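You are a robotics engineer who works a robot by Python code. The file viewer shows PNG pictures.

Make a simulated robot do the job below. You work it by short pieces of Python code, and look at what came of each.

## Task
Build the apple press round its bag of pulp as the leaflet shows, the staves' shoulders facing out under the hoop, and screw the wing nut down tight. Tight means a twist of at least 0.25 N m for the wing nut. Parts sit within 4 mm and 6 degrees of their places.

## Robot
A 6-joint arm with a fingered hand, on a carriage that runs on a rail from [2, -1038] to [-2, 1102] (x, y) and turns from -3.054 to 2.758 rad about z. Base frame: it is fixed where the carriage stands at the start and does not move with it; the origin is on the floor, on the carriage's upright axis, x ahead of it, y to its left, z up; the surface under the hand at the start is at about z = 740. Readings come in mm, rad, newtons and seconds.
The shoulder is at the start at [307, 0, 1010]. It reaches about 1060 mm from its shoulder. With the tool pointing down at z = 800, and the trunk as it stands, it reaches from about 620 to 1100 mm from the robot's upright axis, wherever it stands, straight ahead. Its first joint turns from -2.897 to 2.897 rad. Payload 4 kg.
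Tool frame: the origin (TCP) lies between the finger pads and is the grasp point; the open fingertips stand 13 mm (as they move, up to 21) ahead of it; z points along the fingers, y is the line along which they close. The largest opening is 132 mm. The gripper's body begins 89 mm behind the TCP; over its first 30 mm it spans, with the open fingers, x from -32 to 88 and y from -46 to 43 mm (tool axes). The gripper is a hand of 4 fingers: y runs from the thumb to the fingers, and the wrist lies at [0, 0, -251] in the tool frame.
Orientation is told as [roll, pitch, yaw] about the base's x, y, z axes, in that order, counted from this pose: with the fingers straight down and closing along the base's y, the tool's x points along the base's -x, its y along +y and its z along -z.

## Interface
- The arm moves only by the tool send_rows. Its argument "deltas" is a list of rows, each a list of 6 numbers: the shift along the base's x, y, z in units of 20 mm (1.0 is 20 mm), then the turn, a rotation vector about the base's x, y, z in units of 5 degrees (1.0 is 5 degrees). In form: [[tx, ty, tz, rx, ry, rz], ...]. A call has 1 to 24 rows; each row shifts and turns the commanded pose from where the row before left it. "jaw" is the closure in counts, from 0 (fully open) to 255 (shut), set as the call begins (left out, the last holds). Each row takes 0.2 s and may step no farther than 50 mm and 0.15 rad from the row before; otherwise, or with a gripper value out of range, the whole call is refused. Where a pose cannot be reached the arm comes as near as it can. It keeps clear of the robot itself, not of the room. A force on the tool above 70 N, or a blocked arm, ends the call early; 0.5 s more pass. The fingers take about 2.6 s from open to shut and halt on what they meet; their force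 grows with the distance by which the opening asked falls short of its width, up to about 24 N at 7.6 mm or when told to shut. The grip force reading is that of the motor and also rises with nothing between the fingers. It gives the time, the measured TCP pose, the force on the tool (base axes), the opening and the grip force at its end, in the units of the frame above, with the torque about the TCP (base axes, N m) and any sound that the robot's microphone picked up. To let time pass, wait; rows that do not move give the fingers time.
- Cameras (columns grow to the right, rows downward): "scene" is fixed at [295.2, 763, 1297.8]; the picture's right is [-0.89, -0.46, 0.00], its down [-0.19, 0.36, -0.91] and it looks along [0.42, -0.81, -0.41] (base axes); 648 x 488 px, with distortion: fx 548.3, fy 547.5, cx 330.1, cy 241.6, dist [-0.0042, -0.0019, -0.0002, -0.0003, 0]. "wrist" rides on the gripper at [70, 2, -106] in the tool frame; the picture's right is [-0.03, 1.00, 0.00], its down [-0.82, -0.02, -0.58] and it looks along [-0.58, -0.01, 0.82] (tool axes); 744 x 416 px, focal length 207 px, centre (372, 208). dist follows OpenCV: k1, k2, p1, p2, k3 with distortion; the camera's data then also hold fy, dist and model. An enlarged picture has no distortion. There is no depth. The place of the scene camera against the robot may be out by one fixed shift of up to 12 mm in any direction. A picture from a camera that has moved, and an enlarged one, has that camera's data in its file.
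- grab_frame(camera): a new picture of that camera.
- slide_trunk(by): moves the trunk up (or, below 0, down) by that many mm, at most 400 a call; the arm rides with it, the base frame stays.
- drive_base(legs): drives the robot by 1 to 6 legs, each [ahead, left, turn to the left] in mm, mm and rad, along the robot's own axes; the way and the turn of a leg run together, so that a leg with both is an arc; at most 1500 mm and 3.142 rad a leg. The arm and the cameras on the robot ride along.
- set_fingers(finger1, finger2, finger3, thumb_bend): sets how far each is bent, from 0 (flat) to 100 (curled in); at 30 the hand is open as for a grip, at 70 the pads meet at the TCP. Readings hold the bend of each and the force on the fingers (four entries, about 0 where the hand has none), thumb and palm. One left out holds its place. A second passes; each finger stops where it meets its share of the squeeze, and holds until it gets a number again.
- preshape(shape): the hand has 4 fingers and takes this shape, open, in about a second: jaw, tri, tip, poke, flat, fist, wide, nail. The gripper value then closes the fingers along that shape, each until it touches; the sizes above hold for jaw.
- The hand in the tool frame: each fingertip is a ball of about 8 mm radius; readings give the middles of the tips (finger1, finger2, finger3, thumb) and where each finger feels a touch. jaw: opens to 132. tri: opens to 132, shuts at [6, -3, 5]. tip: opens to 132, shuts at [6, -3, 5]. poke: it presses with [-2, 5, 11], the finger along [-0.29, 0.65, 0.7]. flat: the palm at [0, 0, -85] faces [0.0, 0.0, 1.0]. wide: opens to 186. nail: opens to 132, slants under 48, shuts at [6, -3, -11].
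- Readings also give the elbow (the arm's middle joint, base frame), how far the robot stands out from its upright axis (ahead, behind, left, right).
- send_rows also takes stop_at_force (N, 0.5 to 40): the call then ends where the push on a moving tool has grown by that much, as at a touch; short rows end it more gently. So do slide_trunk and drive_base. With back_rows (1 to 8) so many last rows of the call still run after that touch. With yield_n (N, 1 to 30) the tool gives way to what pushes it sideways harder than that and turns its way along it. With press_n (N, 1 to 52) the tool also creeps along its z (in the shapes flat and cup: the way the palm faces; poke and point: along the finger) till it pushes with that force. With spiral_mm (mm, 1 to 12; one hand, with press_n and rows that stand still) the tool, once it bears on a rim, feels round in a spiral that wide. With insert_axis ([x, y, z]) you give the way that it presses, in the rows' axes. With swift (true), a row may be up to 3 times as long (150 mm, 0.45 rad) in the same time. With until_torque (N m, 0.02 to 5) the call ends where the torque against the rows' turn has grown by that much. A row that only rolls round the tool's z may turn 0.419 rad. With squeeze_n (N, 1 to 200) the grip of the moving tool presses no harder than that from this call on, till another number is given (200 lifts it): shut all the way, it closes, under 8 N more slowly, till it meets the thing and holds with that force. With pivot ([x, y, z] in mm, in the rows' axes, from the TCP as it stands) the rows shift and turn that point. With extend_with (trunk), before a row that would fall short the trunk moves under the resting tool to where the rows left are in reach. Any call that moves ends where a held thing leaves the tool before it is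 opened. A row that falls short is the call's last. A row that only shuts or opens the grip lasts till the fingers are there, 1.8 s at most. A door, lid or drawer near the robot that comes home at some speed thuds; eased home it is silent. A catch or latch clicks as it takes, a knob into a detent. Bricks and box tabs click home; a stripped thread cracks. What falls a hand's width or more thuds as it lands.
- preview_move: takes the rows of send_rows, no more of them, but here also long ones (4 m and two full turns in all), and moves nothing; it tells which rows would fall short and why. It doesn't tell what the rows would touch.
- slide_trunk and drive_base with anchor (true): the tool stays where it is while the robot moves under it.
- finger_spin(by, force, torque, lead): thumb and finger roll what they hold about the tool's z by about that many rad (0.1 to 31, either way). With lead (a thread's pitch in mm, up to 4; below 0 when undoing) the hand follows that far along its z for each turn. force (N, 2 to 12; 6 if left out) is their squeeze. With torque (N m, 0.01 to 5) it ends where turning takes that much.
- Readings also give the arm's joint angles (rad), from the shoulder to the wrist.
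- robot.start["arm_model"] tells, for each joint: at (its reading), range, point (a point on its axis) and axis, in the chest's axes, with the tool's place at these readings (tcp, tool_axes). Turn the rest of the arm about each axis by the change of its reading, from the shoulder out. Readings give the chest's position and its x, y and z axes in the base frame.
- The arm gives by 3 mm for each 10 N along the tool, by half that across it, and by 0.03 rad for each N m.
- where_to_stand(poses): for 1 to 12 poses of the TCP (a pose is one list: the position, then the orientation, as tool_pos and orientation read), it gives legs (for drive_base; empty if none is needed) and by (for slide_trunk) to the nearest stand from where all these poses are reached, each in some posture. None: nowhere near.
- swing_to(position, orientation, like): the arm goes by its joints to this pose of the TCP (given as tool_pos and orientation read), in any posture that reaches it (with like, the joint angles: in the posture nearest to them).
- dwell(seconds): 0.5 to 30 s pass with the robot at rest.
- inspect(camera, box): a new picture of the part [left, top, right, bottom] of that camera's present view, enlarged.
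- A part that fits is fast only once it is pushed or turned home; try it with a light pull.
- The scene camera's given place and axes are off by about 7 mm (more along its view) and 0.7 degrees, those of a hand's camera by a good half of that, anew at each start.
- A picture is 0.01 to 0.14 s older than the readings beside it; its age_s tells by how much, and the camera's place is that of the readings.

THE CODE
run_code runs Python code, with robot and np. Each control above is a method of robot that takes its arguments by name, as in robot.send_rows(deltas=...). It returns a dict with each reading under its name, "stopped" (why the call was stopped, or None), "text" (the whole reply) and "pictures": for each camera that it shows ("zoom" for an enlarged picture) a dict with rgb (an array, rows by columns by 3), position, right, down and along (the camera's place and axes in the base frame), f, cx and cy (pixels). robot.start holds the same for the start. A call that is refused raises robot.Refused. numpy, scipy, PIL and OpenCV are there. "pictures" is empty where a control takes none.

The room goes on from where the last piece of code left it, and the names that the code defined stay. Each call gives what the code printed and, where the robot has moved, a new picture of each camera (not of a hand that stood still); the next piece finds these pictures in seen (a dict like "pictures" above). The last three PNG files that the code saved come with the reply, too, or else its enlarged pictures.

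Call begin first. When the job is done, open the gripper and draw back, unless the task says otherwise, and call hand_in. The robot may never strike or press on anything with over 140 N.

Request:
begin()

```text
The code runs in /workdir/runs/start0.
time: 0.0
tool_pos: [609.8, 85.9, 1135.2]
orientation: [0.001, 0.0, 0.0]
ft_force: [0.5, 0.1, -0.9]
wrist_torque: [0.01, 0.0, -0.02]
grip_width: 131.9
grip_force: 0.0
shape: jaw
bend: [30.0, 30.0, 30.0, 30.0]
finger forces: [0.0, 0.0, 0.0, 0.1, 0.0, 0.1]
fingertips: [[17.6, 73.4, 4.6], [-17.7, 74.6, 4.7], [-18.9, -74.0, 4.9], [18.1, -73.6, 4.8]]
joint angles: [-0.279, -0.237, 0.0, 2.033, 0.0, 1.346, -1.292]
elbow: [248.1, -17.2, 1433.7]
trunk travel left (down, up): [-325.0, 303.0]
robot x, y, heading: [-0.6, -1.5, 0.002]
stands out: [657.0, 300.0, 1332.0, 1268.0]
chest position: [307.9, -1.0, 1010.0]
chest axes: [[1.0, 0.0, 0.0], [0.0, 1.0, 0.0], [0.0, 0.0, 1.0]]
at 0 s; pictures: scene, wrist
```

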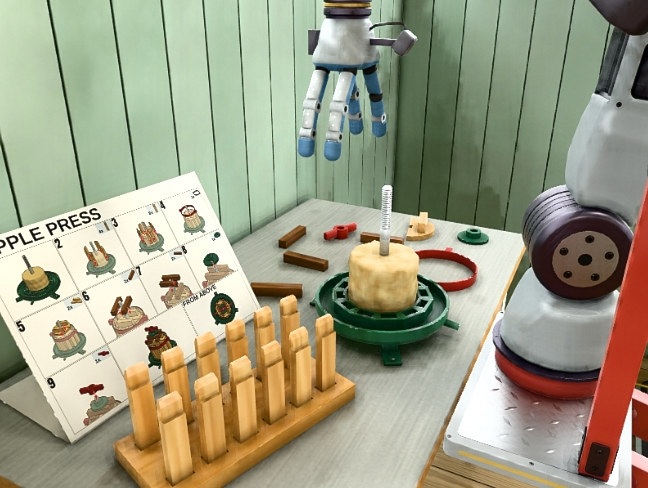

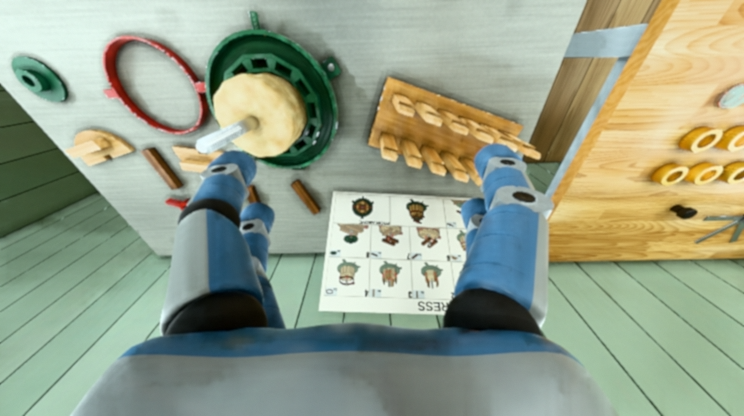

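```python
import numpy as np
from PIL import Image
print(robot.start.keys())
print(robot.start['arm_model'])
for k,p in robot.start['pictures'].items():
    print(k,{a:b for a,b in p.items() if a!='rgb'})
def zoom(cam,box,name):
    r=robot.inspect(camera=cam,box=box)
    p=r['pictures']['zoom']
    Image.fromarray(p['rgb']).save(name)
    return p
z1=zoom('scene',[0,165,270,450],'z1.png')
z2=zoom('scene',[0,210,130,340],'z2.png')
z3=zoom('scene',[110,180,240,310],'z3.png')
print(z1['rgb'].shape)
```

```text
dict_keys(['stopped', 'text', 'time', 'tool_pos', 'orientation', 'ft_force', 'wrist_torque', 'grip_width', 'grip_force', 'shape', 'bend', 'finger forces', 'fingertips', 'joint angles', 'elbow', 'trunk travel left (down, up)', 'robot x, y, heading', 'stands out', 'chest position', 'chest axes', 'pictures', 'arm_model'])
{'at': [-0.2789, -0.23824, 0.0, 2.03418, 0.0, 1.34547, -1.29189], 'range': [[-2.86234, 2.86234], [-1.46608, 2.05949], [0.0, 0.0], [0.03491, 2.56563], [-2.86234, 2.86234], [-2.00713, 2.00713], [-3.00197, 3.00197]], 'point': [[0.0, 0.0, -162.5], [0.0, 0.0, 0.0], [-28.9, -8.3, 123.6], [-58.8, -16.8, 421.5], [62.6, 17.9, 433.7], [302.2, 86.5, 376.6], [302.2, 86.5, 306.6]], 'axis': [[0.0, 0.0, -1.0], [-0.2753, 0.9614, 0.0], [0.0, 0.0, 0.0], [-0.2753, 0.9614, 0.0], [0.9371, 0.2683, -0.2233], [-0.2753, 0.9614, 0.0], [0.0001, 0.0, -1.0]], 'slides': [False, False, False, False, False, False, False], 'tcp': [302.2, 86.5, 125.2], 'tool_axes': [[-1.0, 0.0, -0.0001], [0.0, 1.0, 0.0], [0.0001, 0.0, -1.0]]}
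scene {'position': array([ 295.2,  763. , 1297.8]), 'right': array([-0.8882, -0.4595,  0.    ]), 'down': array([-0.1871,  0.3617, -0.9133]), 'along': array([ 0.4197, -0.8112, -0.4072]), 'f': 548.3, 'cx': 330.1, 'cy': 241.6, 'fy': 547.5, 'dist': array([-0.0042, -0.0019, -0.0002, -0.0003,  0.    ]), 'model': 'radial', 'age_s': 0.079}
wrist {'position': array([ 539.4,   87.9, 1240.4]), 'right': array([ 2.470e-02,  9.997e-01, -6.000e-04]), 'down': array([ 0.8173, -0.0199,  0.576 ]), 'along': array([ 0.5758, -0.0148, -0.8175]), 'f': 207.1, 'cx': 372.0, 'cy': 208.0, 'age_s': 0.025}
(488, 648, 3)
at 0 s; pictures: z1.png, z2.png, z3.png
```

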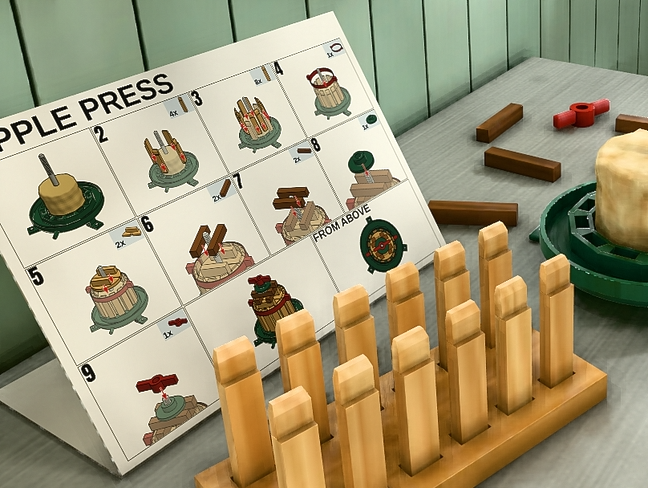

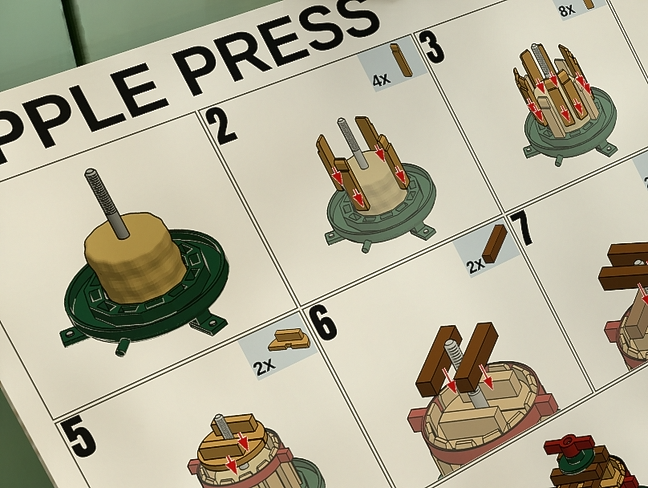

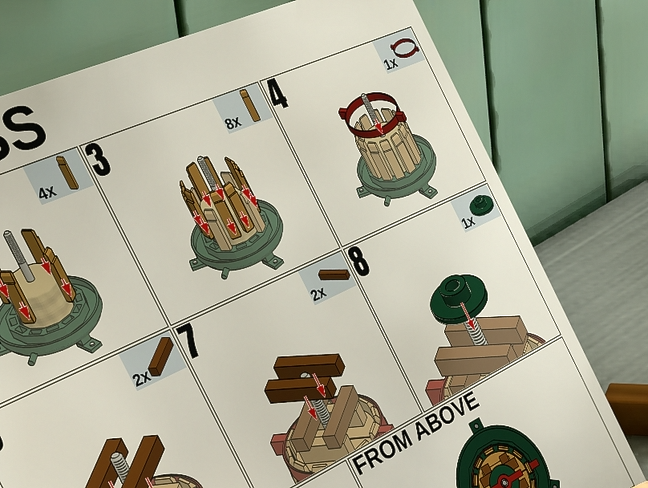

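```python
z1=zoom('scene',[60,225,141,286],'z1.png')
z2=zoom('scene',[115,205,196,266],'z2.png')
z3=zoom('scene',[155,185,236,246],'z3.png')
```

```text
at 0 s; pictures: z1.png, z2.png, z3.png
```

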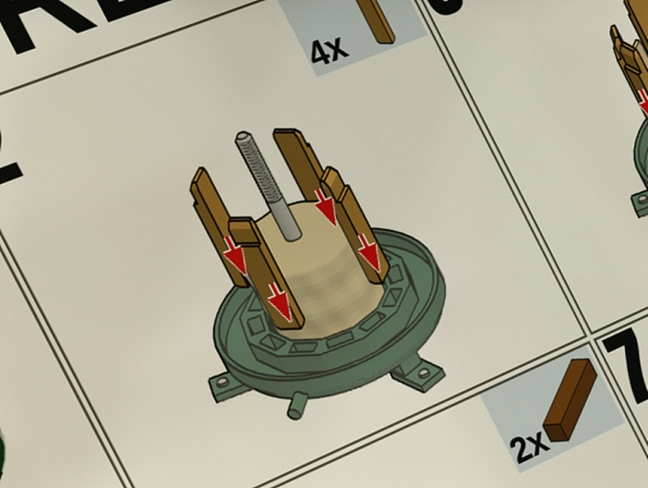

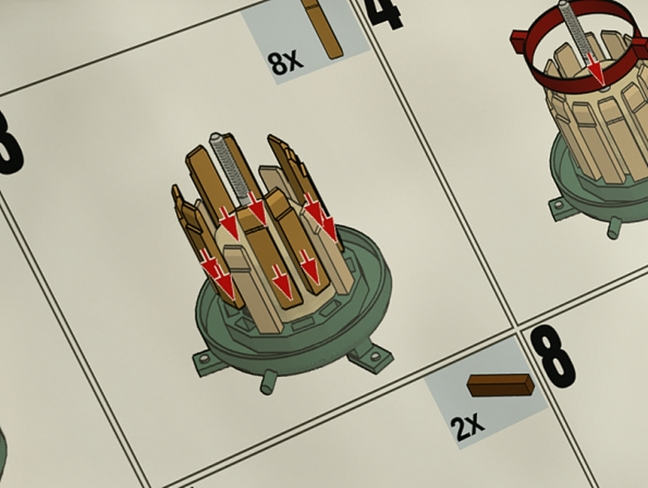

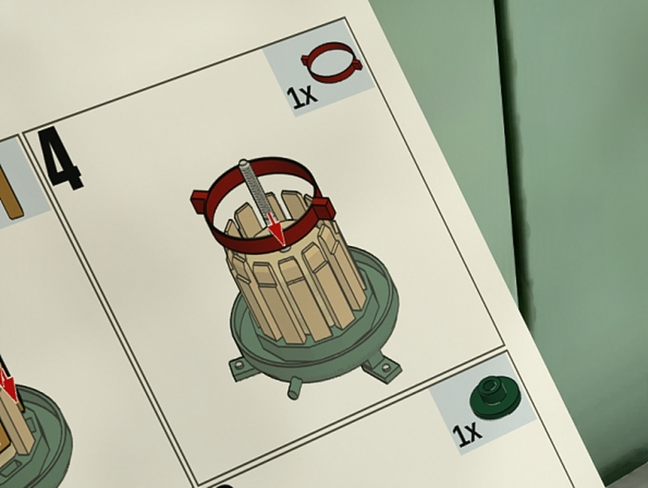

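```python
z1=zoom('scene',[25,295,125,370],'z1.png')
z2=zoom('scene',[90,272,190,347],'z2.png')
z3=zoom('scene',[150,240,250,335],'z3.png')
```

```text
at 0 s; pictures: z1.png, z2.png, z3.png
```

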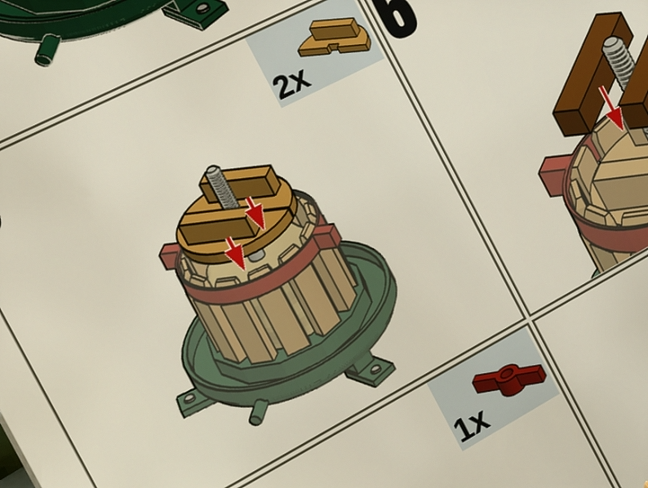

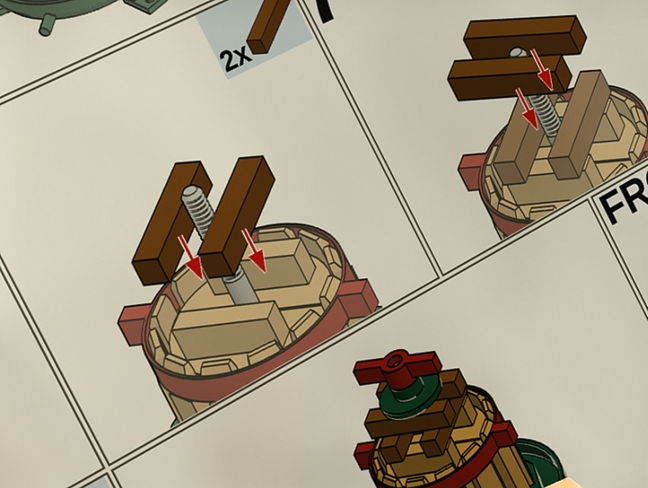

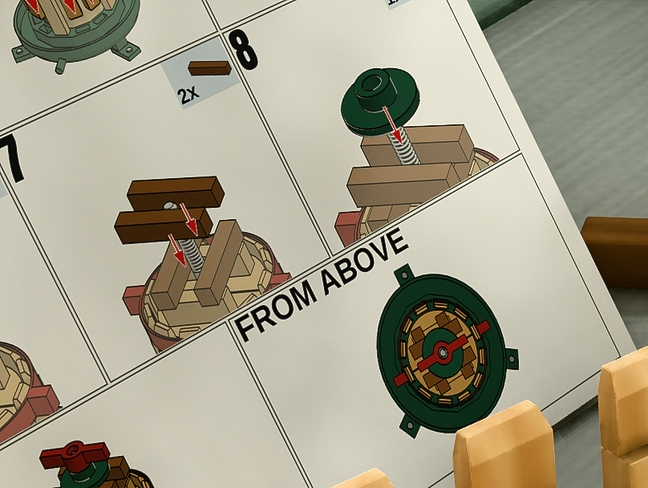

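```python
z1=zoom('scene',[60,310,200,430],'z1.png')
z2=zoom('scene',[240,180,500,375],'z2.png')
z3=zoom('wrist',[310,180,500,320],'z3.png')
```

```text
at 0 s; pictures: z1.png, z2.png, z3.png
```

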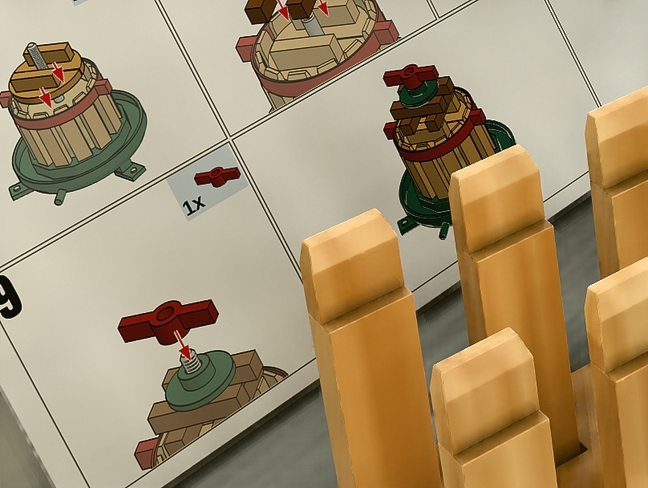

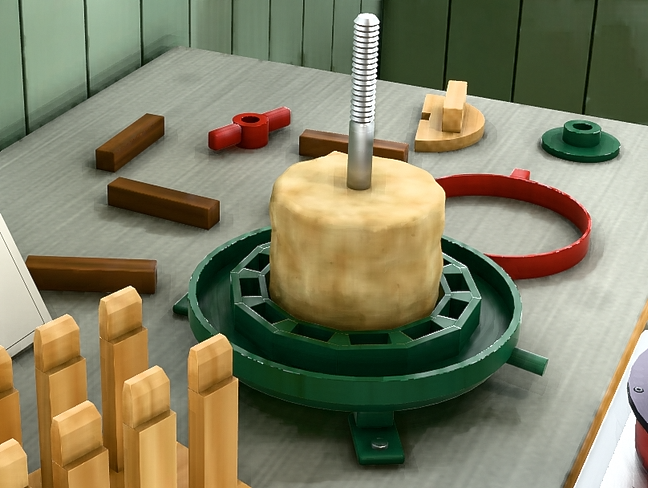

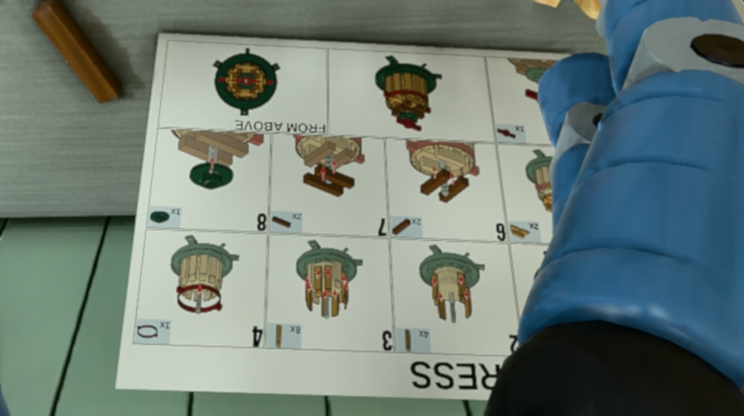

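```python
z1=zoom('scene',[195,285,255,330],'z1.png')
z2=zoom('wrist',[335,188,395,228],'z2.png')
z3=zoom('scene',[125,315,195,370],'z3.png')
print({a:b for a,b in z2.items() if a!='rgb'})
```

```text
{'position': array([ 539.4,   87.9, 1240.4]), 'right': array([ 2.470e-02,  9.997e-01, -6.000e-04]), 'down': array([ 0.8173, -0.0199,  0.576 ]), 'along': array([ 0.5758, -0.0148, -0.8175]), 'f': 2154.0, 'cx': 444.8, 'cy': 208.0, 'age_s': 0.025}
at 0 s; pictures: z1.png, z2.png, z3.png
```

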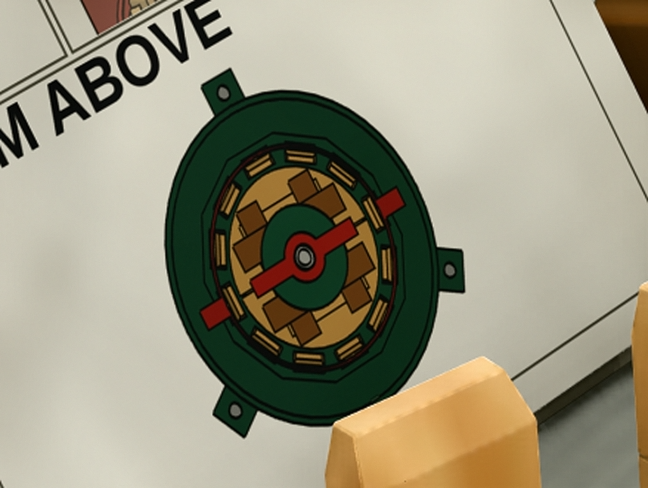

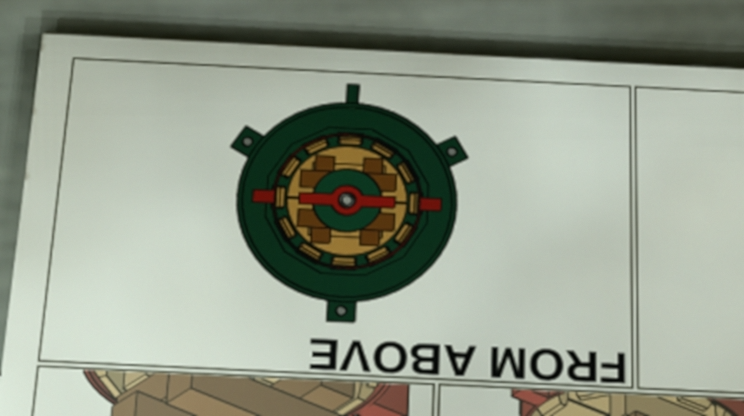

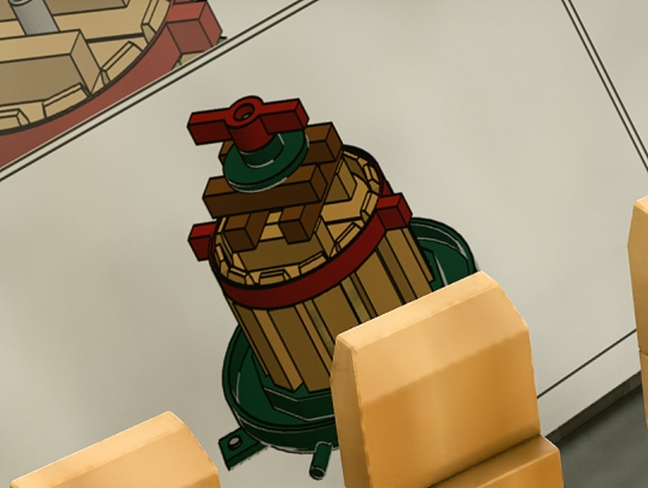

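```python
import cv2, json, pickle, time
from scipy.spatial.transform import Rotation as Rot
from scipy.optimize import least_squares
np.set_printoptions(precision=2,suppress=True,linewidth=160)
R0=np.diag([-1.,1,-1])
def rpy2R(o): return Rot.from_euler('xyz',o).as_matrix()@R0
def R2rpy(R): return Rot.from_matrix(R@R0.T).as_euler('xyz')
def ray(p,u,v):
    x=(u-p['cx'])/p['f']; y=(v-p['cy'])/p.get('fy',p['f'])
    d=np.array(p['along'])+x*np.array(p['right'])+y*np.array(p['down'])
    return np.array(p['position'],float),d/np.linalg.norm(d)
def onz(p,u,v,z):
    o,d=ray(p,u,v); return o+d*(z-o[2])/d[2]
def proj(p,X):
    X=np.asarray(X,float)-np.array(p['position'])
    z=X@np.array(p['along'])
    return np.stack([p['cx']+p['f']*(X@np.array(p['right']))/z,p['cy']+p.get('fy',p['f'])*(X@np.array(p['down']))/z],-1)
def tri(obs):
    A=np.zeros((3,3));b=np.zeros(3)
    for p,u,v in obs:
        o,d=ray(p,u,v);M=np.eye(3)-np.outer(d,d);A+=M;b+=M@o
    X=np.linalg.solve(A,b)
    return X,[float(np.linalg.norm(np.cross(X-ray(p,u,v)[0],ray(p,u,v)[1]))) for p,u,v in obs]
W0=robot.start['pictures']['wrist'];S0=robot.start['pictures']['scene']
for n,(u,v,z) in dict(base=(272,100,770),hoop=(155,85,750),plate=(40,80,745),hb1=(100,147,750),hb2=(197,158,750),b1=(163,168,750),b2=(306,197,750),nut=(180,203,750),rack1=(387,77,760),rack2=(368,143,760),rack3=(522,127,760),leaf=(332,191,740)).items():
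    print(n,onz(W0,u,v,z))
z1=zoom('wrist',[0,20,220,200],'z1.png')
z2=zoom('wrist',[180,0,360,180],'z2.png')
z3=zoom('wrist',[360,65,560,190],'z3.png')
```

```text
base [ 597.34 -117.14  770.  ]
hoop [ 566.7  -356.59  750.  ]
plate [ 552.52 -590.26  745.  ]
hb1 [ 689.86 -569.33  750.  ]
hb2 [ 722.83 -350.53  750.  ]
b1 [ 747.06 -450.94  750.  ]
b2 [ 842.76 -104.31  750.  ]
nut [ 854.1  -467.59  750.  ]
rack1 [564.04 116.43 760.  ]
rack2 [692.82  74.49 760.  ]
rack3 [665.59 418.1  760.  ]
leaf [831.04 -31.46 740.  ]
at 0 s; pictures: z1.png, z2.png, z3.png
```

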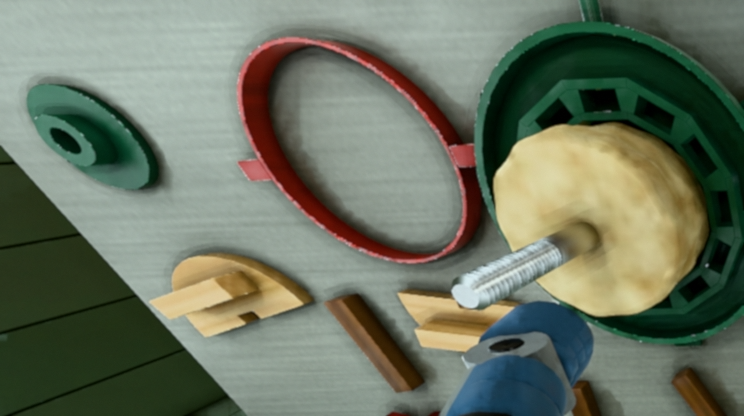

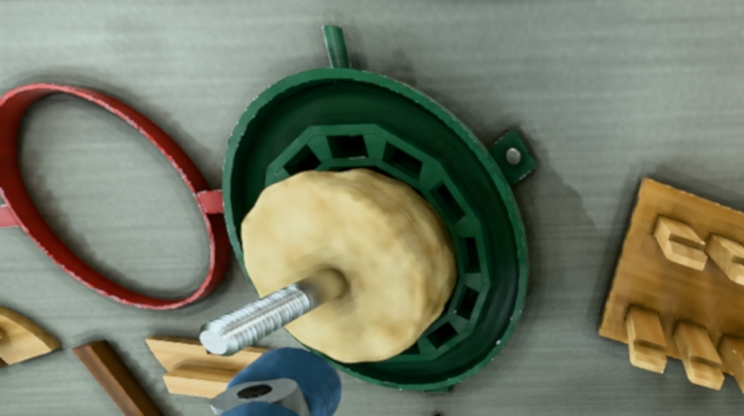

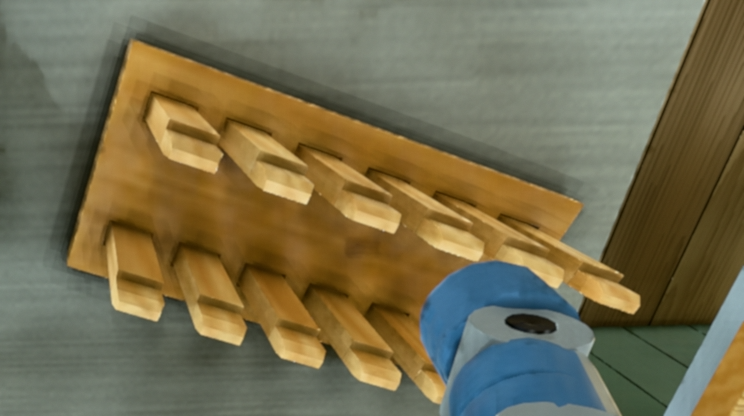

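```python
st=dict(robot.start)
LOG=[]
def upd(r):
    global st
    st=r; LOG.append({k:v for k,v in r.items() if k!='pictures'}); return r
def P(): return np.array(st['tool_pos'],float)
def RR(): return rpy2R(st['orientation'])
def show(r=None,extra=()):
    r=r or st
    print('t',r['time'],'pos',r['tool_pos'],'ori',r['orientation'],'F',r['ft_force'],'T',r['wrist_torque'],'w',r['grip_width'],'gf',r['grip_force'],'stop',r['stopped'],*[(k,r.get(k)) for k in extra])
def mkrows(p0,Ra,p1,Rb,step=40,astep=0.12,rv=None):
    dp=np.array(p1,float)-p0
    if rv is None: rv=Rot.from_matrix(Rb@Ra.T).as_rotvec()
    n=max(1,int(np.ceil(np.linalg.norm(dp)/step)),int(np.ceil(np.linalg.norm(rv)/astep)))
    return [list(map(float,np.r_[dp/n/20,np.degrees(rv)/n/5]))]*n
print(onz(S0,420,487,740),onz(S0,525,245,740),onz(S0,312,198,740))
for pos in ([597,-117,900],[535,-100,890],[535,-100,1000],[660,-130,890],[600,150,870]):
    for yaw in (0,-1.5,-3.0):
        print(pos,yaw,{k:v for k,v in robot.where_to_stand(poses=[pos+[0,0,yaw]]).items() if k in('legs','by','text')})
```

```text
[425.13 268.14 740.  ] [ 434.11 -550.59  740.  ] [1068.89 -612.59  740.  ]
[597, -117, 900] 0 {'text': 'legs: []\nby: 0.0', 'legs': [], 'by': 0.0}
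[597, -117, 900] -1.5 {'text': 'legs: []\nby: 0.0', 'legs': [], 'by': 0.0}
[597, -117, 900] -3.0 {'text': 'legs: []\nby: 0.0', 'legs': [], 'by': 0.0}
[535, -100, 890] 0 {'text': 'legs: []\nby: -100.0', 'legs': [], 'by': -100.0}
[535, -100, 890] -1.5 {'text': 'legs: []\nby: -100.0', 'legs': [], 'by': -100.0}
[535, -100, 890] -3.0 {'text': 'legs: []\nby: -100.0', 'legs': [], 'by': -100.0}
[535, -100, 1000] 0 {'text': 'legs: []\nby: 0.0', 'legs': [], 'by': 0.0}
[535, -100, 1000] -1.5 {'text': 'legs: []\nby: 0.0', 'legs': [], 'by': 0.0}
[535, -100, 1000] -3.0 {'text': 'legs: []\nby: 0.0', 'legs': [], 'by': 0.0}
[660, -130, 890] 0 {'text': 'legs: []\nby: 0.0', 'legs': [], 'by': 0.0}
[660, -130, 890] -1.5 {'text': 'legs: []\nby: 0.0', 'legs': [], 'by': 0.0}
[660, -130, 890] -3.0 {'text': 'legs: []\nby: 0.0', 'legs': [], 'by': 0.0}
[600, 150, 870] 0 {'text': 'legs: []\nby: 0.0', 'legs': [], 'by': 0.0}
[600, 150, 870] -1.5 {'text': 'legs: []\nby: 0.0', 'legs': [], 'by': 0.0}
[600, 150, 870] -3.0 {'text': 'legs: []\nby: 0.0', 'legs': [], 'by': 0.0}
at 0 s; pictures: scene, wrist
```

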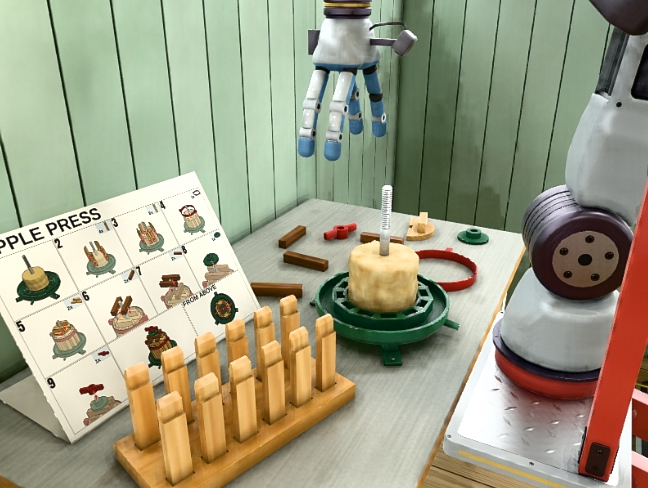

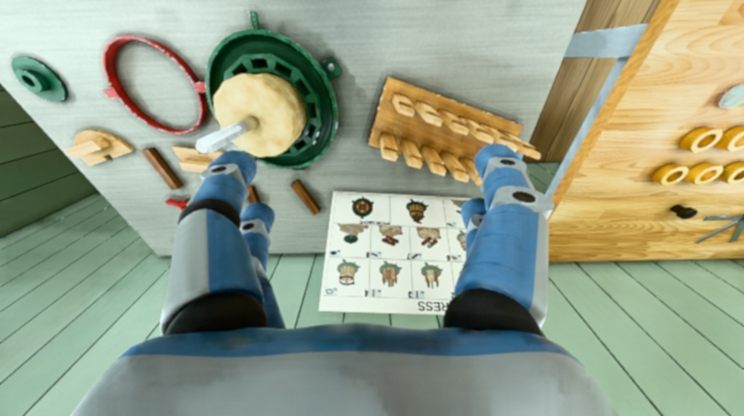

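```python
def hold(jaw=None,n=1,**kw):
    a=dict(deltas=[[0]*6]*n,**kw)
    if jaw is not None:a['jaw']=int(jaw)
    return upd(robot.send_rows(**a))
ims=[];ims2=[]
for sh in ('jaw','tri','tip','nail'):
    r=upd(robot.preshape(shape=sh))
    for j in (0,150,200,255):
        r=hold(j)
        print(sh,j,r['grip_width'],r['fingertips'],r['bend'],r['grip_force'])
        if j in(200,):
            ims.append(robot.inspect(camera='scene',box=[250,0,470,170])['pictures']['zoom']['rgb'])
            ims2.append(r['pictures']['wrist']['rgb'])
print(r['text'])
Image.fromarray(np.vstack([np.hstack(ims[:2]),np.hstack(ims[2:])])).save('a.png')
Image.fromarray(np.vstack([np.hstack(ims2[:2]),np.hstack(ims2[2:])])).save('b.png')
```

```text
jaw 0 131.9 [[17.6, 73.4, 4.6], [-17.7, 74.6, 4.7], [-18.9, -74.0, 4.9], [18.1, -73.6, 4.8]] [30.0, 30.0, 30.0, 30.0] 0.0
jaw 150 53.0 [[17.5, 33.9, 5.4], [-18.4, 34.6, 4.9], [-17.6, -33.6, 4.7], [18.0, -34.7, 4.6]] [54.0, 54.0, 54.0, 54.0] 0.2
jaw 200 28.1 [[17.5, 21.1, 5.6], [-17.7, 20.9, 5.0], [-17.6, -20.5, 4.5], [18.1, -22.3, 4.8]] [62.0, 62.0, 62.0, 61.0] 0.0
Traceback (most recent call last):
  File "code8", line 14, in <module>
    ims2.append(r['pictures']['wrist']['rgb'])
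                ~~~~~~~~~~~~~^^^^^^^^^
KeyError: 'wrist'
at 5 s; pictures: scene, wrist, 040_zoom.png
```

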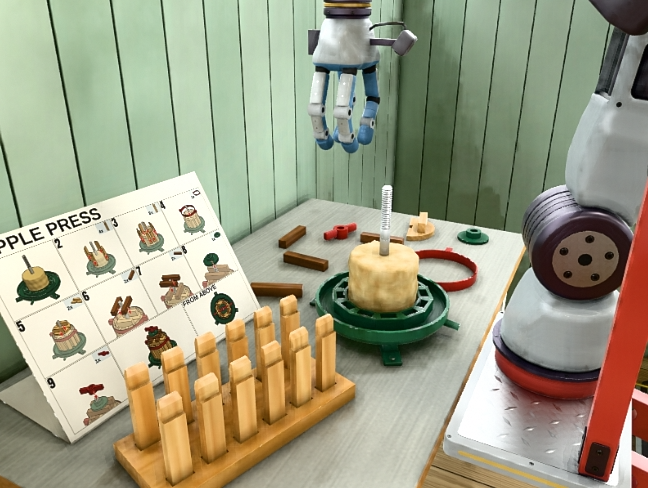

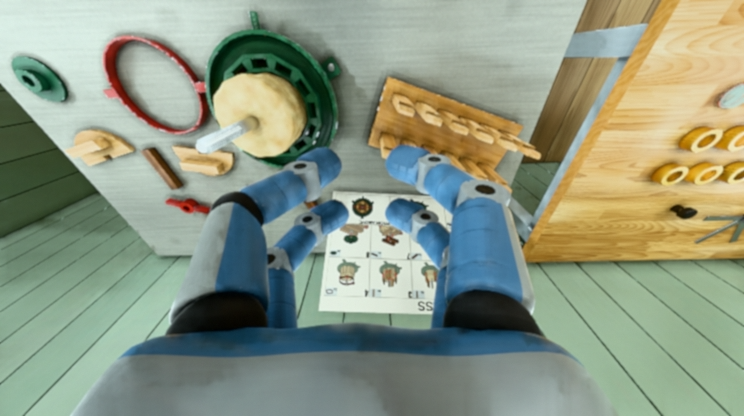

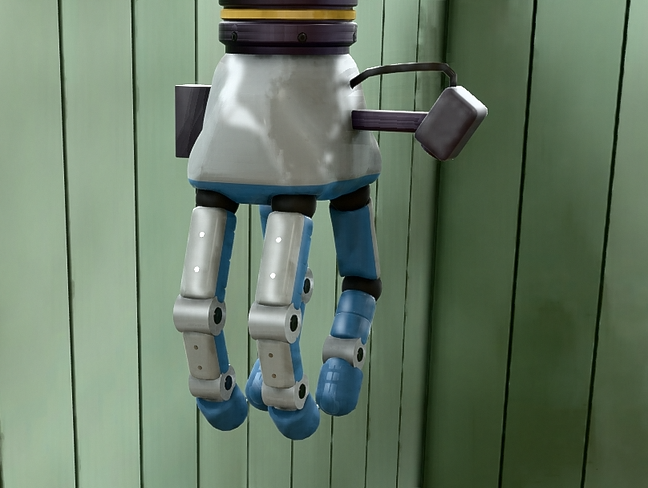

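```python
def grab(cam='wrist'): return robot.grab_frame(camera=cam)['pictures'][cam]
def zm(cam,box): return robot.inspect(camera=cam,box=[int(round(b)) for b in box])['pictures']['zoom']
ims=[];ims2=[]
for sh in ('jaw','tri','tip','nail'):
    r=upd(robot.preshape(shape=sh))
    for j in (150,200,235):
        r=hold(j)
        print(sh,j,r['grip_width'],r['fingertips'],r['bend'],r['grip_force'])
    ims.append(zm('scene',[250,0,470,170])['rgb'])
    ims2.append(grab()['rgb'])
print(r['text'])
Image.fromarray(np.vstack([np.hstack(ims[:2]),np.hstack(ims[2:])])).save('a.png')
Image.fromarray(np.vstack([np.hstack(ims2[:2]),np.hstack(ims2[2:])])).save('b.png')
```

```text
jaw 150 55.4 [[18.3, 35.7, 4.5], [-18.0, 35.8, 4.6], [-18.0, -35.7, 5.1], [18.3, -36.8, 5.1]] [53.0, 53.0, 53.0, 53.0] 0.0
jaw 200 27.3 [[17.7, 20.7, 6.0], [-17.2, 20.9, 5.1], [-17.3, -20.4, 5.0], [17.6, -21.1, 4.5]] [62.0, 62.0, 62.0, 61.0] 0.1
jaw 235 10.9 [[18.1, 12.7, 4.5], [-17.6, 11.9, 4.7], [-17.7, -11.7, 4.8], [18.7, -13.5, 5.3]] [68.0, 68.0, 68.0, 67.0] 0.1
tri 150 54.1 [[18.1, 35.3, 5.0], [-17.0, 34.4, 4.9], [-18.2, -35.2, 5.4], [17.3, -35.2, 5.4]] [54.0, 54.0, 54.0, 53.0] 0.2
tri 200 29.3 [[18.2, 22.4, 4.3], [-18.9, 22.0, 5.5], [-18.2, -21.6, 5.2], [18.1, -22.6, 4.9]] [62.0, 62.0, 62.0, 61.0] 0.1
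tri 235 10.3 [[17.9, 12.9, 5.0], [-18.0, 12.9, 5.5], [-18.3, -12.9, 4.9], [17.6, -13.2, 4.9]] [67.0, 67.0, 67.0, 66.0] 0.1
tip 150 53.5 [[18.2, 34.3, 5.6], [-17.9, 33.6, 5.1], [-18.6, -34.2, 5.2], [17.7, -34.9, 4.8]] [54.0, 54.0, 54.0, 54.0] 0.1
tip 200 26.9 [[17.4, 22.2, 4.4], [-17.5, 21.6, 5.1], [-17.8, -22.5, 4.4], [18.1, -21.4, 5.2]] [62.0, 62.0, 62.0, 62.0] 0.2
tip 235 9.4 [[18.5, 12.1, 5.4], [-18.0, 11.9, 5.0], [-18.0, -12.0, 5.5], [18.7, -13.4, 5.2]] [68.0, 68.0, 68.0, 67.0] 0.1
nail 150 53.6 [[17.8, 35.0, -6.3], [-17.6, 35.0, -6.3], [-18.3, -35.3, -5.8], [18.0, -35.2, -5.5]] [56.0, 56.0, 56.0, 40.0] 0.0
nail 200 30.0 [[18.5, 21.7, -11.2], [-17.3, 21.6, -12.4], [-18.7, -20.9, -12.1], [18.4, -22.3, -11.5]] [67.0, 67.0, 67.0, 51.0] 0.0
nail 235 11.0 [[18.2, 12.0, -11.5], [-17.3, 11.5, -10.6], [-17.6, -12.2, -10.8], [18.3, -13.9, -11.2]] [73.0, 73.0, 73.0, 56.0] 0.0
time: 26.5
tool_pos: [609.8, 85.9, 1135.2]
orientation: [0.001, 0.0, 0.0]
ft_force: [0.3, -0.4, -0.1]
mean force: [-0.23, 0.09, -0.2]
wrist_torque: [0.0, -0.02, -0.01]
grip_width: 11.0
grip_force: 0.0
shape: nail
bend: [73.0, 73.0, 73.0, 56.0]
finger forces: [0.0, 0.0, 0.0, 0.0, 0.0, 0.0]
fingertips: [[18.2, 12.0, -11.5], [-17.3, 11.5, -10.6], [-17.6, -12.2, -10.8], [18.3, -13.9, -11.2]]
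joint angles: [-0.279, -0.237, 0.0, 2.033, 0.0, 1.346, -1.292]
elbow: [248.1, -17.2, 1433.7]
joints allow a turn about the tool's z of: [4.189, -1.571]
trunk travel left (down, up): [-325.0, 303.0]
robot x, y, heading: [-0.6, -1.5, 0.002]
stands out: [657.0, 300.0, 1332.0, 1268.0]
chest position: [307.9, -1.0, 1010.0]
chest axes: [[1.0, 0.0, 0.0], [0.0, 1.0, 0.0], [0.0, 0.0, 1.0]]
at 27 s; pictures: scene, wrist, a.png, b.png
```

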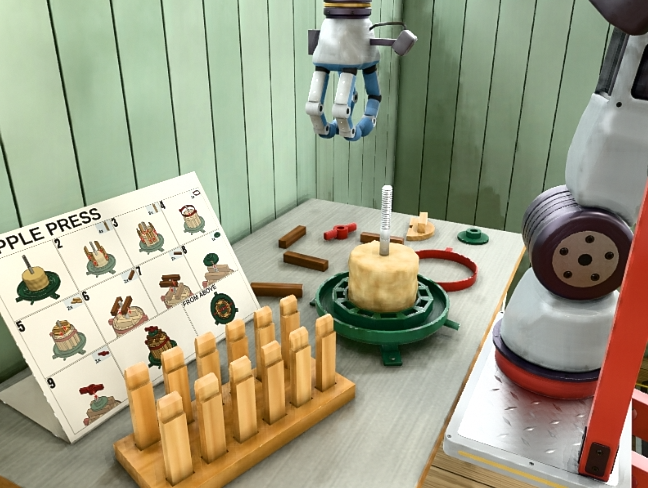

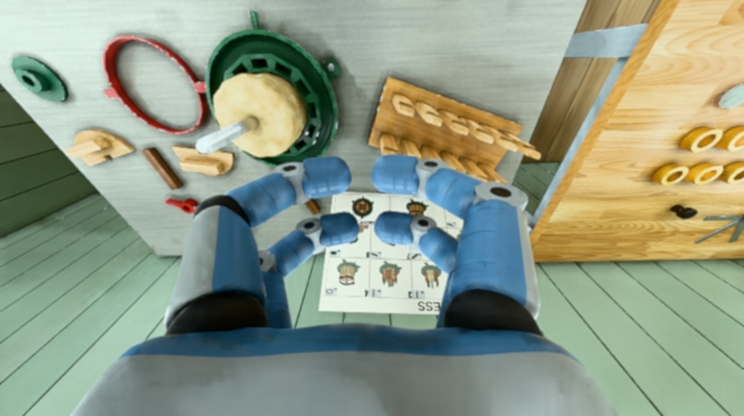

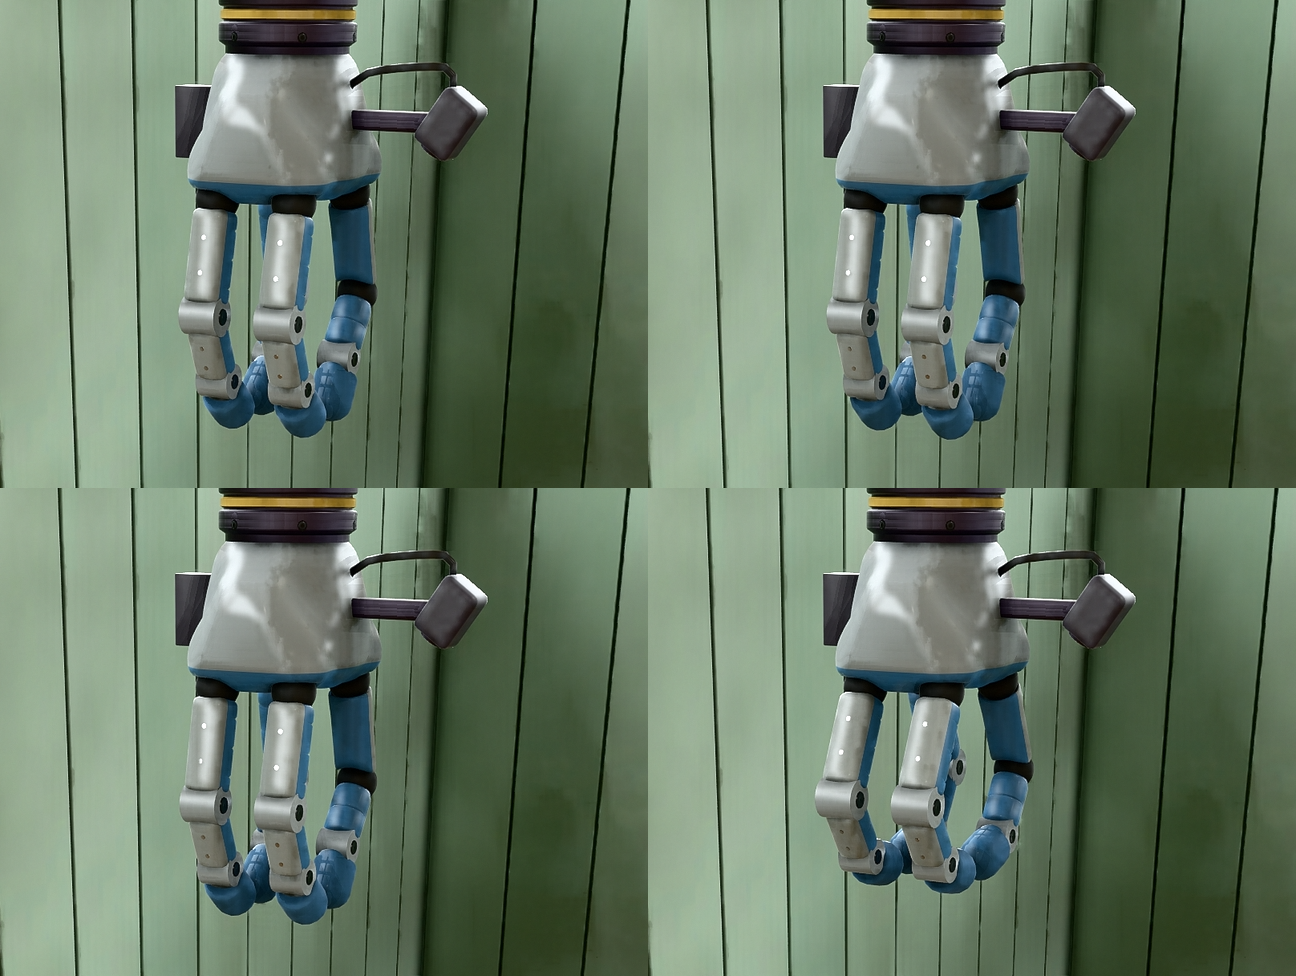

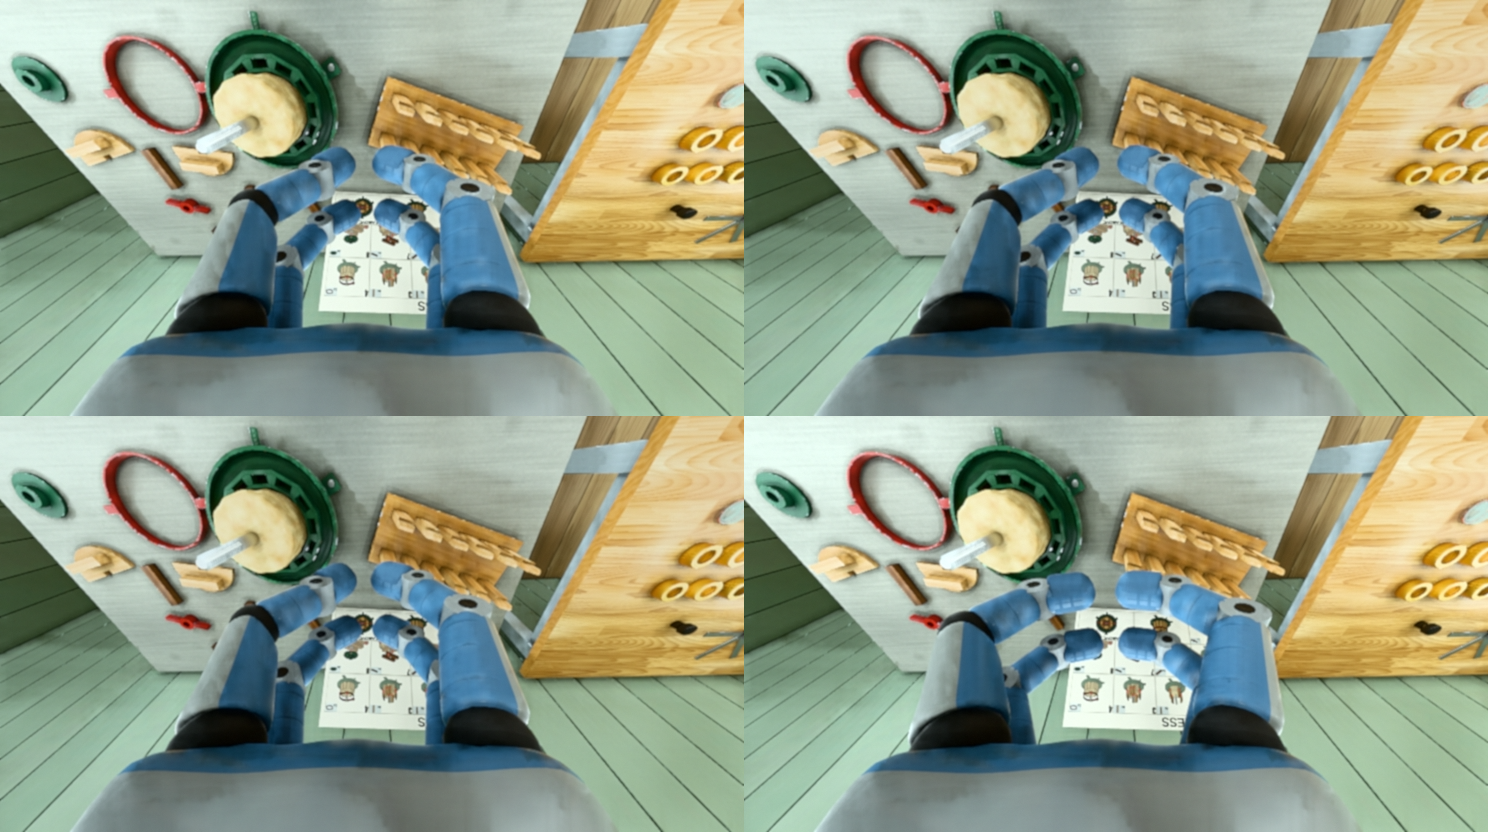

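```python
upd(robot.preshape(shape='jaw')); hold(0)
print('spindle top',tri([(S0,387,186),(W0,203,146)]))
print('spindle foot',tri([(S0,385,254),(W0,252,123)]))
print('stave top',tri([(S0,325,316),(W0,405,113)]))
print('leaflet top',tri([(S0,194,171),(W0,319,311)]))
print('leaflet bottom',tri([(S0,262,312),(W0,332,191)]))
def move(p=None,o=None,R=None,step=40,astep=0.12,rv=None,fix=0,**kw):
    p1=P() if p is None else np.array(p,float)
    Rb=R if R is not None else (RR() if o is None else rpy2R(o))
    rows=mkrows(P(),RR(),p1,Rb,step,astep,rv)
    while rows:
        r=upd(robot.send_rows(deltas=rows[:24],**kw)); rows=rows[24:]
        if r['stopped']: print('STOP',r['stopped']); return r
    for i in range(fix):
        e=p1-P(); ea=Rot.from_matrix(Rb@RR().T).as_rotvec()
        if np.linalg.norm(e)<0.4 and np.linalg.norm(ea)<0.003: break
        r=upd(robot.send_rows(deltas=mkrows(P(),RR(),p1,Rb)))
    return r
r=move([667,-117,1135],[0,0,0]); print(r['text'])
```

```text
spindle top (array([ 626.39, -117.6 ,  989.85]), [8.886147901798669, 8.886147901798681])
spindle foot (array([ 629.57, -126.12,  850.98]), [7.08309938680646, 7.083099386806323])
stave top (array([616.99, 143.77, 863.71]), [6.538815956204716, 6.538815956204537])
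leaflet top (array([1020.51,  -50.04,  980.28]), [1.399099168757465, 1.399099168757203])
leaflet bottom (array([861.31, -39.29, 701.48]), [7.0826203615294565, 7.082620361529329])
time: 29.5
tool_pos: [660.6, -116.2, 1132.7]
orientation: [0.003, 0.001, 0.001]
ft_force: [0.2, 0.0, -0.2]
wrist_torque: [-0.03, 0.03, -0.01]
grip_width: 131.4
grip_force: 0.0
shape: jaw
bend: [30.0, 30.0, 30.0, 30.0]
finger forces: [0.0, 0.0, 0.0, 0.0, 0.0, 0.1]
fingertips: [[17.4, 74.3, 5.3], [-18.5, 73.2, 5.1], [-17.8, -72.6, 4.2], [17.8, -74.2, 5.2]]
joint angles: [0.321, -0.098, 0.0, 1.911, 0.003, 1.328, -1.894]
elbow: [307.1, 0.5, 1437.0]
joints allow a turn about the tool's z of: [4.887, -1.047]
trunk travel left (down, up): [-325.0, 303.0]
robot x, y, heading: [-0.6, -1.5, 0.002]
stands out: [711.0, 300.0, 1332.0, 1268.0]
chest position: [307.9, -1.0, 1010.0]
chest axes: [[1.0, 0.0001, 0.0], [-0.0001, 1.0, 0.0], [0.0, 0.0, 1.0]]
at 29 s; pictures: scene, wrist
```

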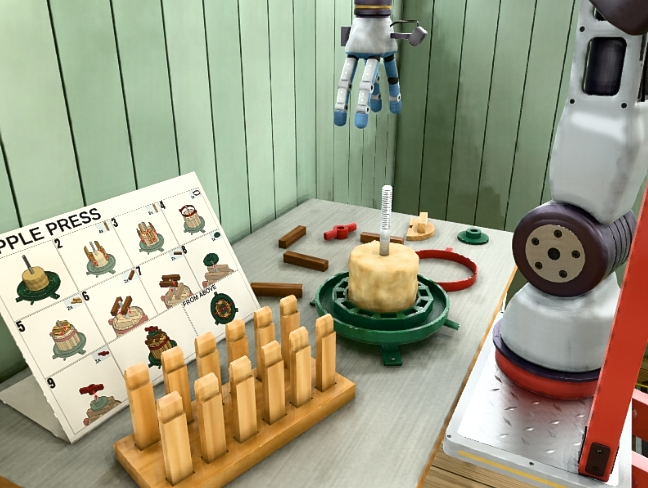

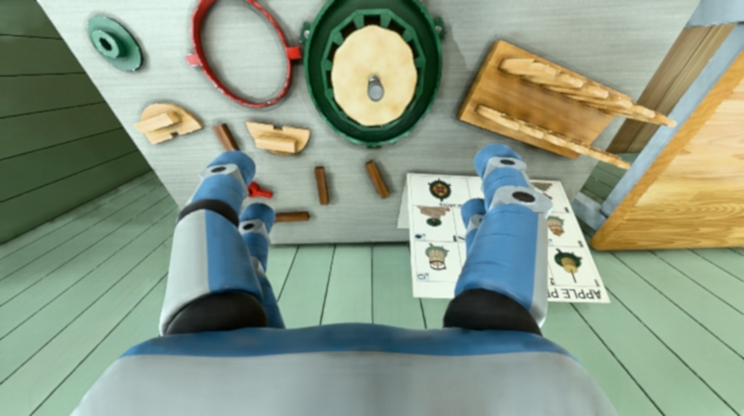

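```python
r=upd(robot.dwell(seconds=1)); show()
hold(n=2); show()
def rel(d,rv=(0,0,0),n=1,**kw):
    return upd(robot.send_rows(deltas=[list(map(float,np.r_[np.array(d)/n/20,np.degrees(rv)/n/5]))]*n,**kw))
rel([0,0,-20]);show()
r=upd(robot.dwell(seconds=1)); show()
rel([20,0,0]);show()
r=upd(robot.dwell(seconds=1)); show()
rel([0,20,0]);show()
rel([0,-20,0]);show()
rel([-20,0,0]);show()
rel([0,0,20]);show()
```

```text
t 30.5 pos [661.6, -116.5, 1132.7] ori [-0.002, 0.001, -0.002] F [-0.4, 0.0, -0.1] T [-0.02, -0.01, 0.02] w 131.4 gf 0.1 stop None
t 30.9 pos [661.6, -116.5, 1132.7] ori [-0.002, 0.001, -0.002] F [-0.3, 0.3, 0.9] T [-0.01, 0.0, 0.01] w 131.4 gf 0.1 stop None
t 31.5 pos [660.5, -115.6, 1113.4] ori [-0.002, 0.001, -0.002] F [0.0, -0.6, 0.0] T [0.01, -0.03, 0.03] w 131.4 gf 0.1 stop None
t 32.5 pos [660.5, -115.6, 1113.7] ori [-0.002, 0.001, -0.002] F [0.1, 0.2, -0.4] T [-0.03, -0.02, 0.01] w 131.4 gf 0.0 stop None
t 33.1 pos [683.2, -115.0, 1113.5] ori [-0.002, 0.002, -0.002] F [-0.2, -0.2, 0.4] T [0.0, 0.02, 0.0] w 131.4 gf 0.1 stop None
t 34.1 pos [683.0, -115.2, 1113.4] ori [-0.002, 0.001, -0.002] F [-0.3, 0.0, 0.6] T [0.02, 0.01, 0.0] w 131.4 gf 0.0 stop None
t 34.7 pos [682.7, -95.4, 1112.6] ori [-0.003, 0.001, -0.002] F [-0.1, 0.9, -0.1] T [-0.01, 0.03, -0.02] w 131.4 gf 0.1 stop None
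t 35.3 pos [684.0, -114.5, 1112.9] ori [0.0, 0.001, -0.002] F [-0.5, 0.4, 0.2] T [-0.01, 0.0, 0.0] w 131.4 gf 0.0 stop None
t 36.0 pos [663.0, -118.9, 1114.2] ori [-0.002, -0.001, -0.002] F [-0.3, -0.1, -0.6] T [-0.01, -0.01, -0.02] w 131.4 gf 0.0 stop None
t 36.6 pos [662.8, -119.1, 1133.5] ori [-0.002, 0.001, -0.002] F [-0.4, -0.6, 0.0] T [-0.02, -0.01, 0.0] w 131.4 gf 0.0 stop None
at 37 s; pictures: scene, wrist
```

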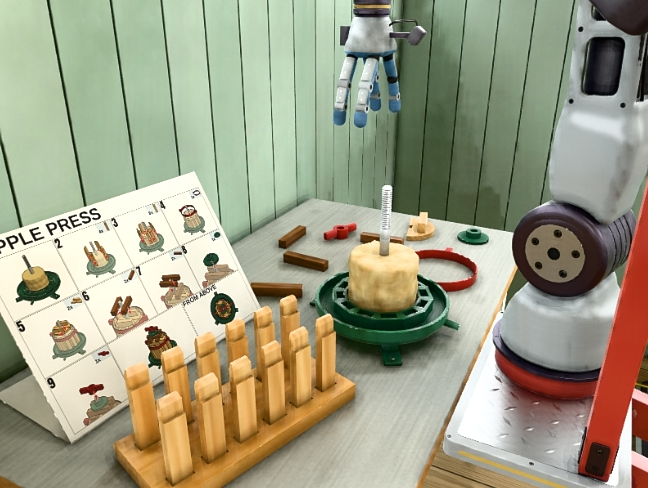

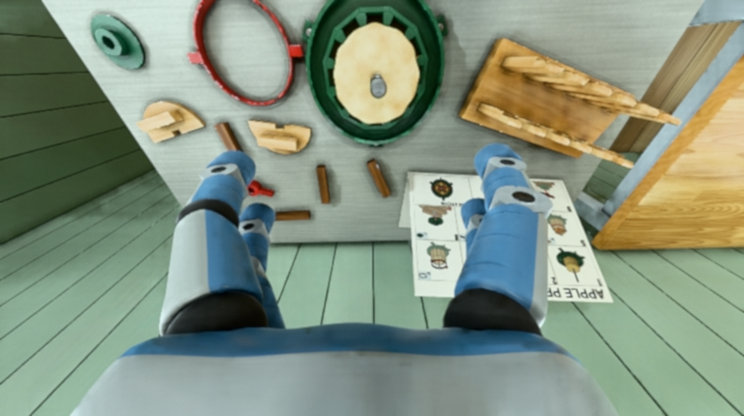

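```python
def mosaic(u0,v0,nu,nv,bw=248,bh=139,cam='wrist'):
    ts=[]
    for j in range(nv):
        for i in range(nu):
            a=u0+i*(bw-2);b=v0+j*(bh-2)
            ts.append(zm(cam,[a,b,a+bw,b+bh]))
    f=ts[0]['f'];H,Wd=ts[0]['rgb'].shape[:2]
    cx=ts[0]['cx'];cy=ts[0]['cy']
    WW=int(round(cx-ts[-1]['cx']))+Wd;HH=int(round(cy-ts[-1]['cy']))+H
    out=np.zeros((HH,WW,3),np.uint8)
    for t in ts:
        s=f/t['f']
        M=np.array([[s,0,cx-s*t['cx']],[0,s,cy-s*t['cy']]])
        w=cv2.warpAffine(t['rgb'],M,(WW,HH),flags=cv2.INTER_CUBIC,borderMode=cv2.BORDER_REPLICATE)
        m=cv2.warpAffine(np.full((H,Wd),255,np.uint8),M,(WW,HH),flags=cv2.INTER_NEAREST)>0
        out[m]=w[m]
    p=dict(ts[0]);p['rgb']=out;p['tp']=P();p['tR']=RR();p['q']=st['joint angles']
    return p
def save(p,name='a.png'): Image.fromarray(p['rgb'] if isinstance(p,dict) else p).save(name)
move([655,-117,1090],[0,0,0]);upd(robot.dwell(seconds=0.6));show()
t=time.time()
m=mosaic(126,0,2,2);print(time.time()-t,{a:b for a,b in m.items() if a!='rgb'},m['rgb'].shape)
save(m)
```

```text
t 38.0 pos [657.5, -115.3, 1093.6] ori [-0.002, 0.001, -0.002] F [-0.1, -0.2, -0.3] T [0.0, -0.04, -0.03] w 131.4 gf 0.0 stop None
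3.8851897716522217 {'position': array([ 586.2, -114.5, 1197.9]), 'right': array([ 0.02,  1.  , -0.  ]), 'down': array([ 0.82, -0.02,  0.58]), 'along': array([ 0.58, -0.02, -0.82]), 'f': 619.9, 'cx': 737.1, 'cy': 622.5, 'age_s': 0.028, 'tp': array([ 657.5, -115.3, 1093.6]), 'tR': array([[-1.,  0., -0.],
       [ 0.,  1., -0.],
       [ 0., -0., -1.]]), 'q': [0.319, -0.089, 0.0, 2.012, 0.0, 1.218, -1.89]} (826, 1480, 3)
at 38 s; pictures: scene, wrist, a.png
```

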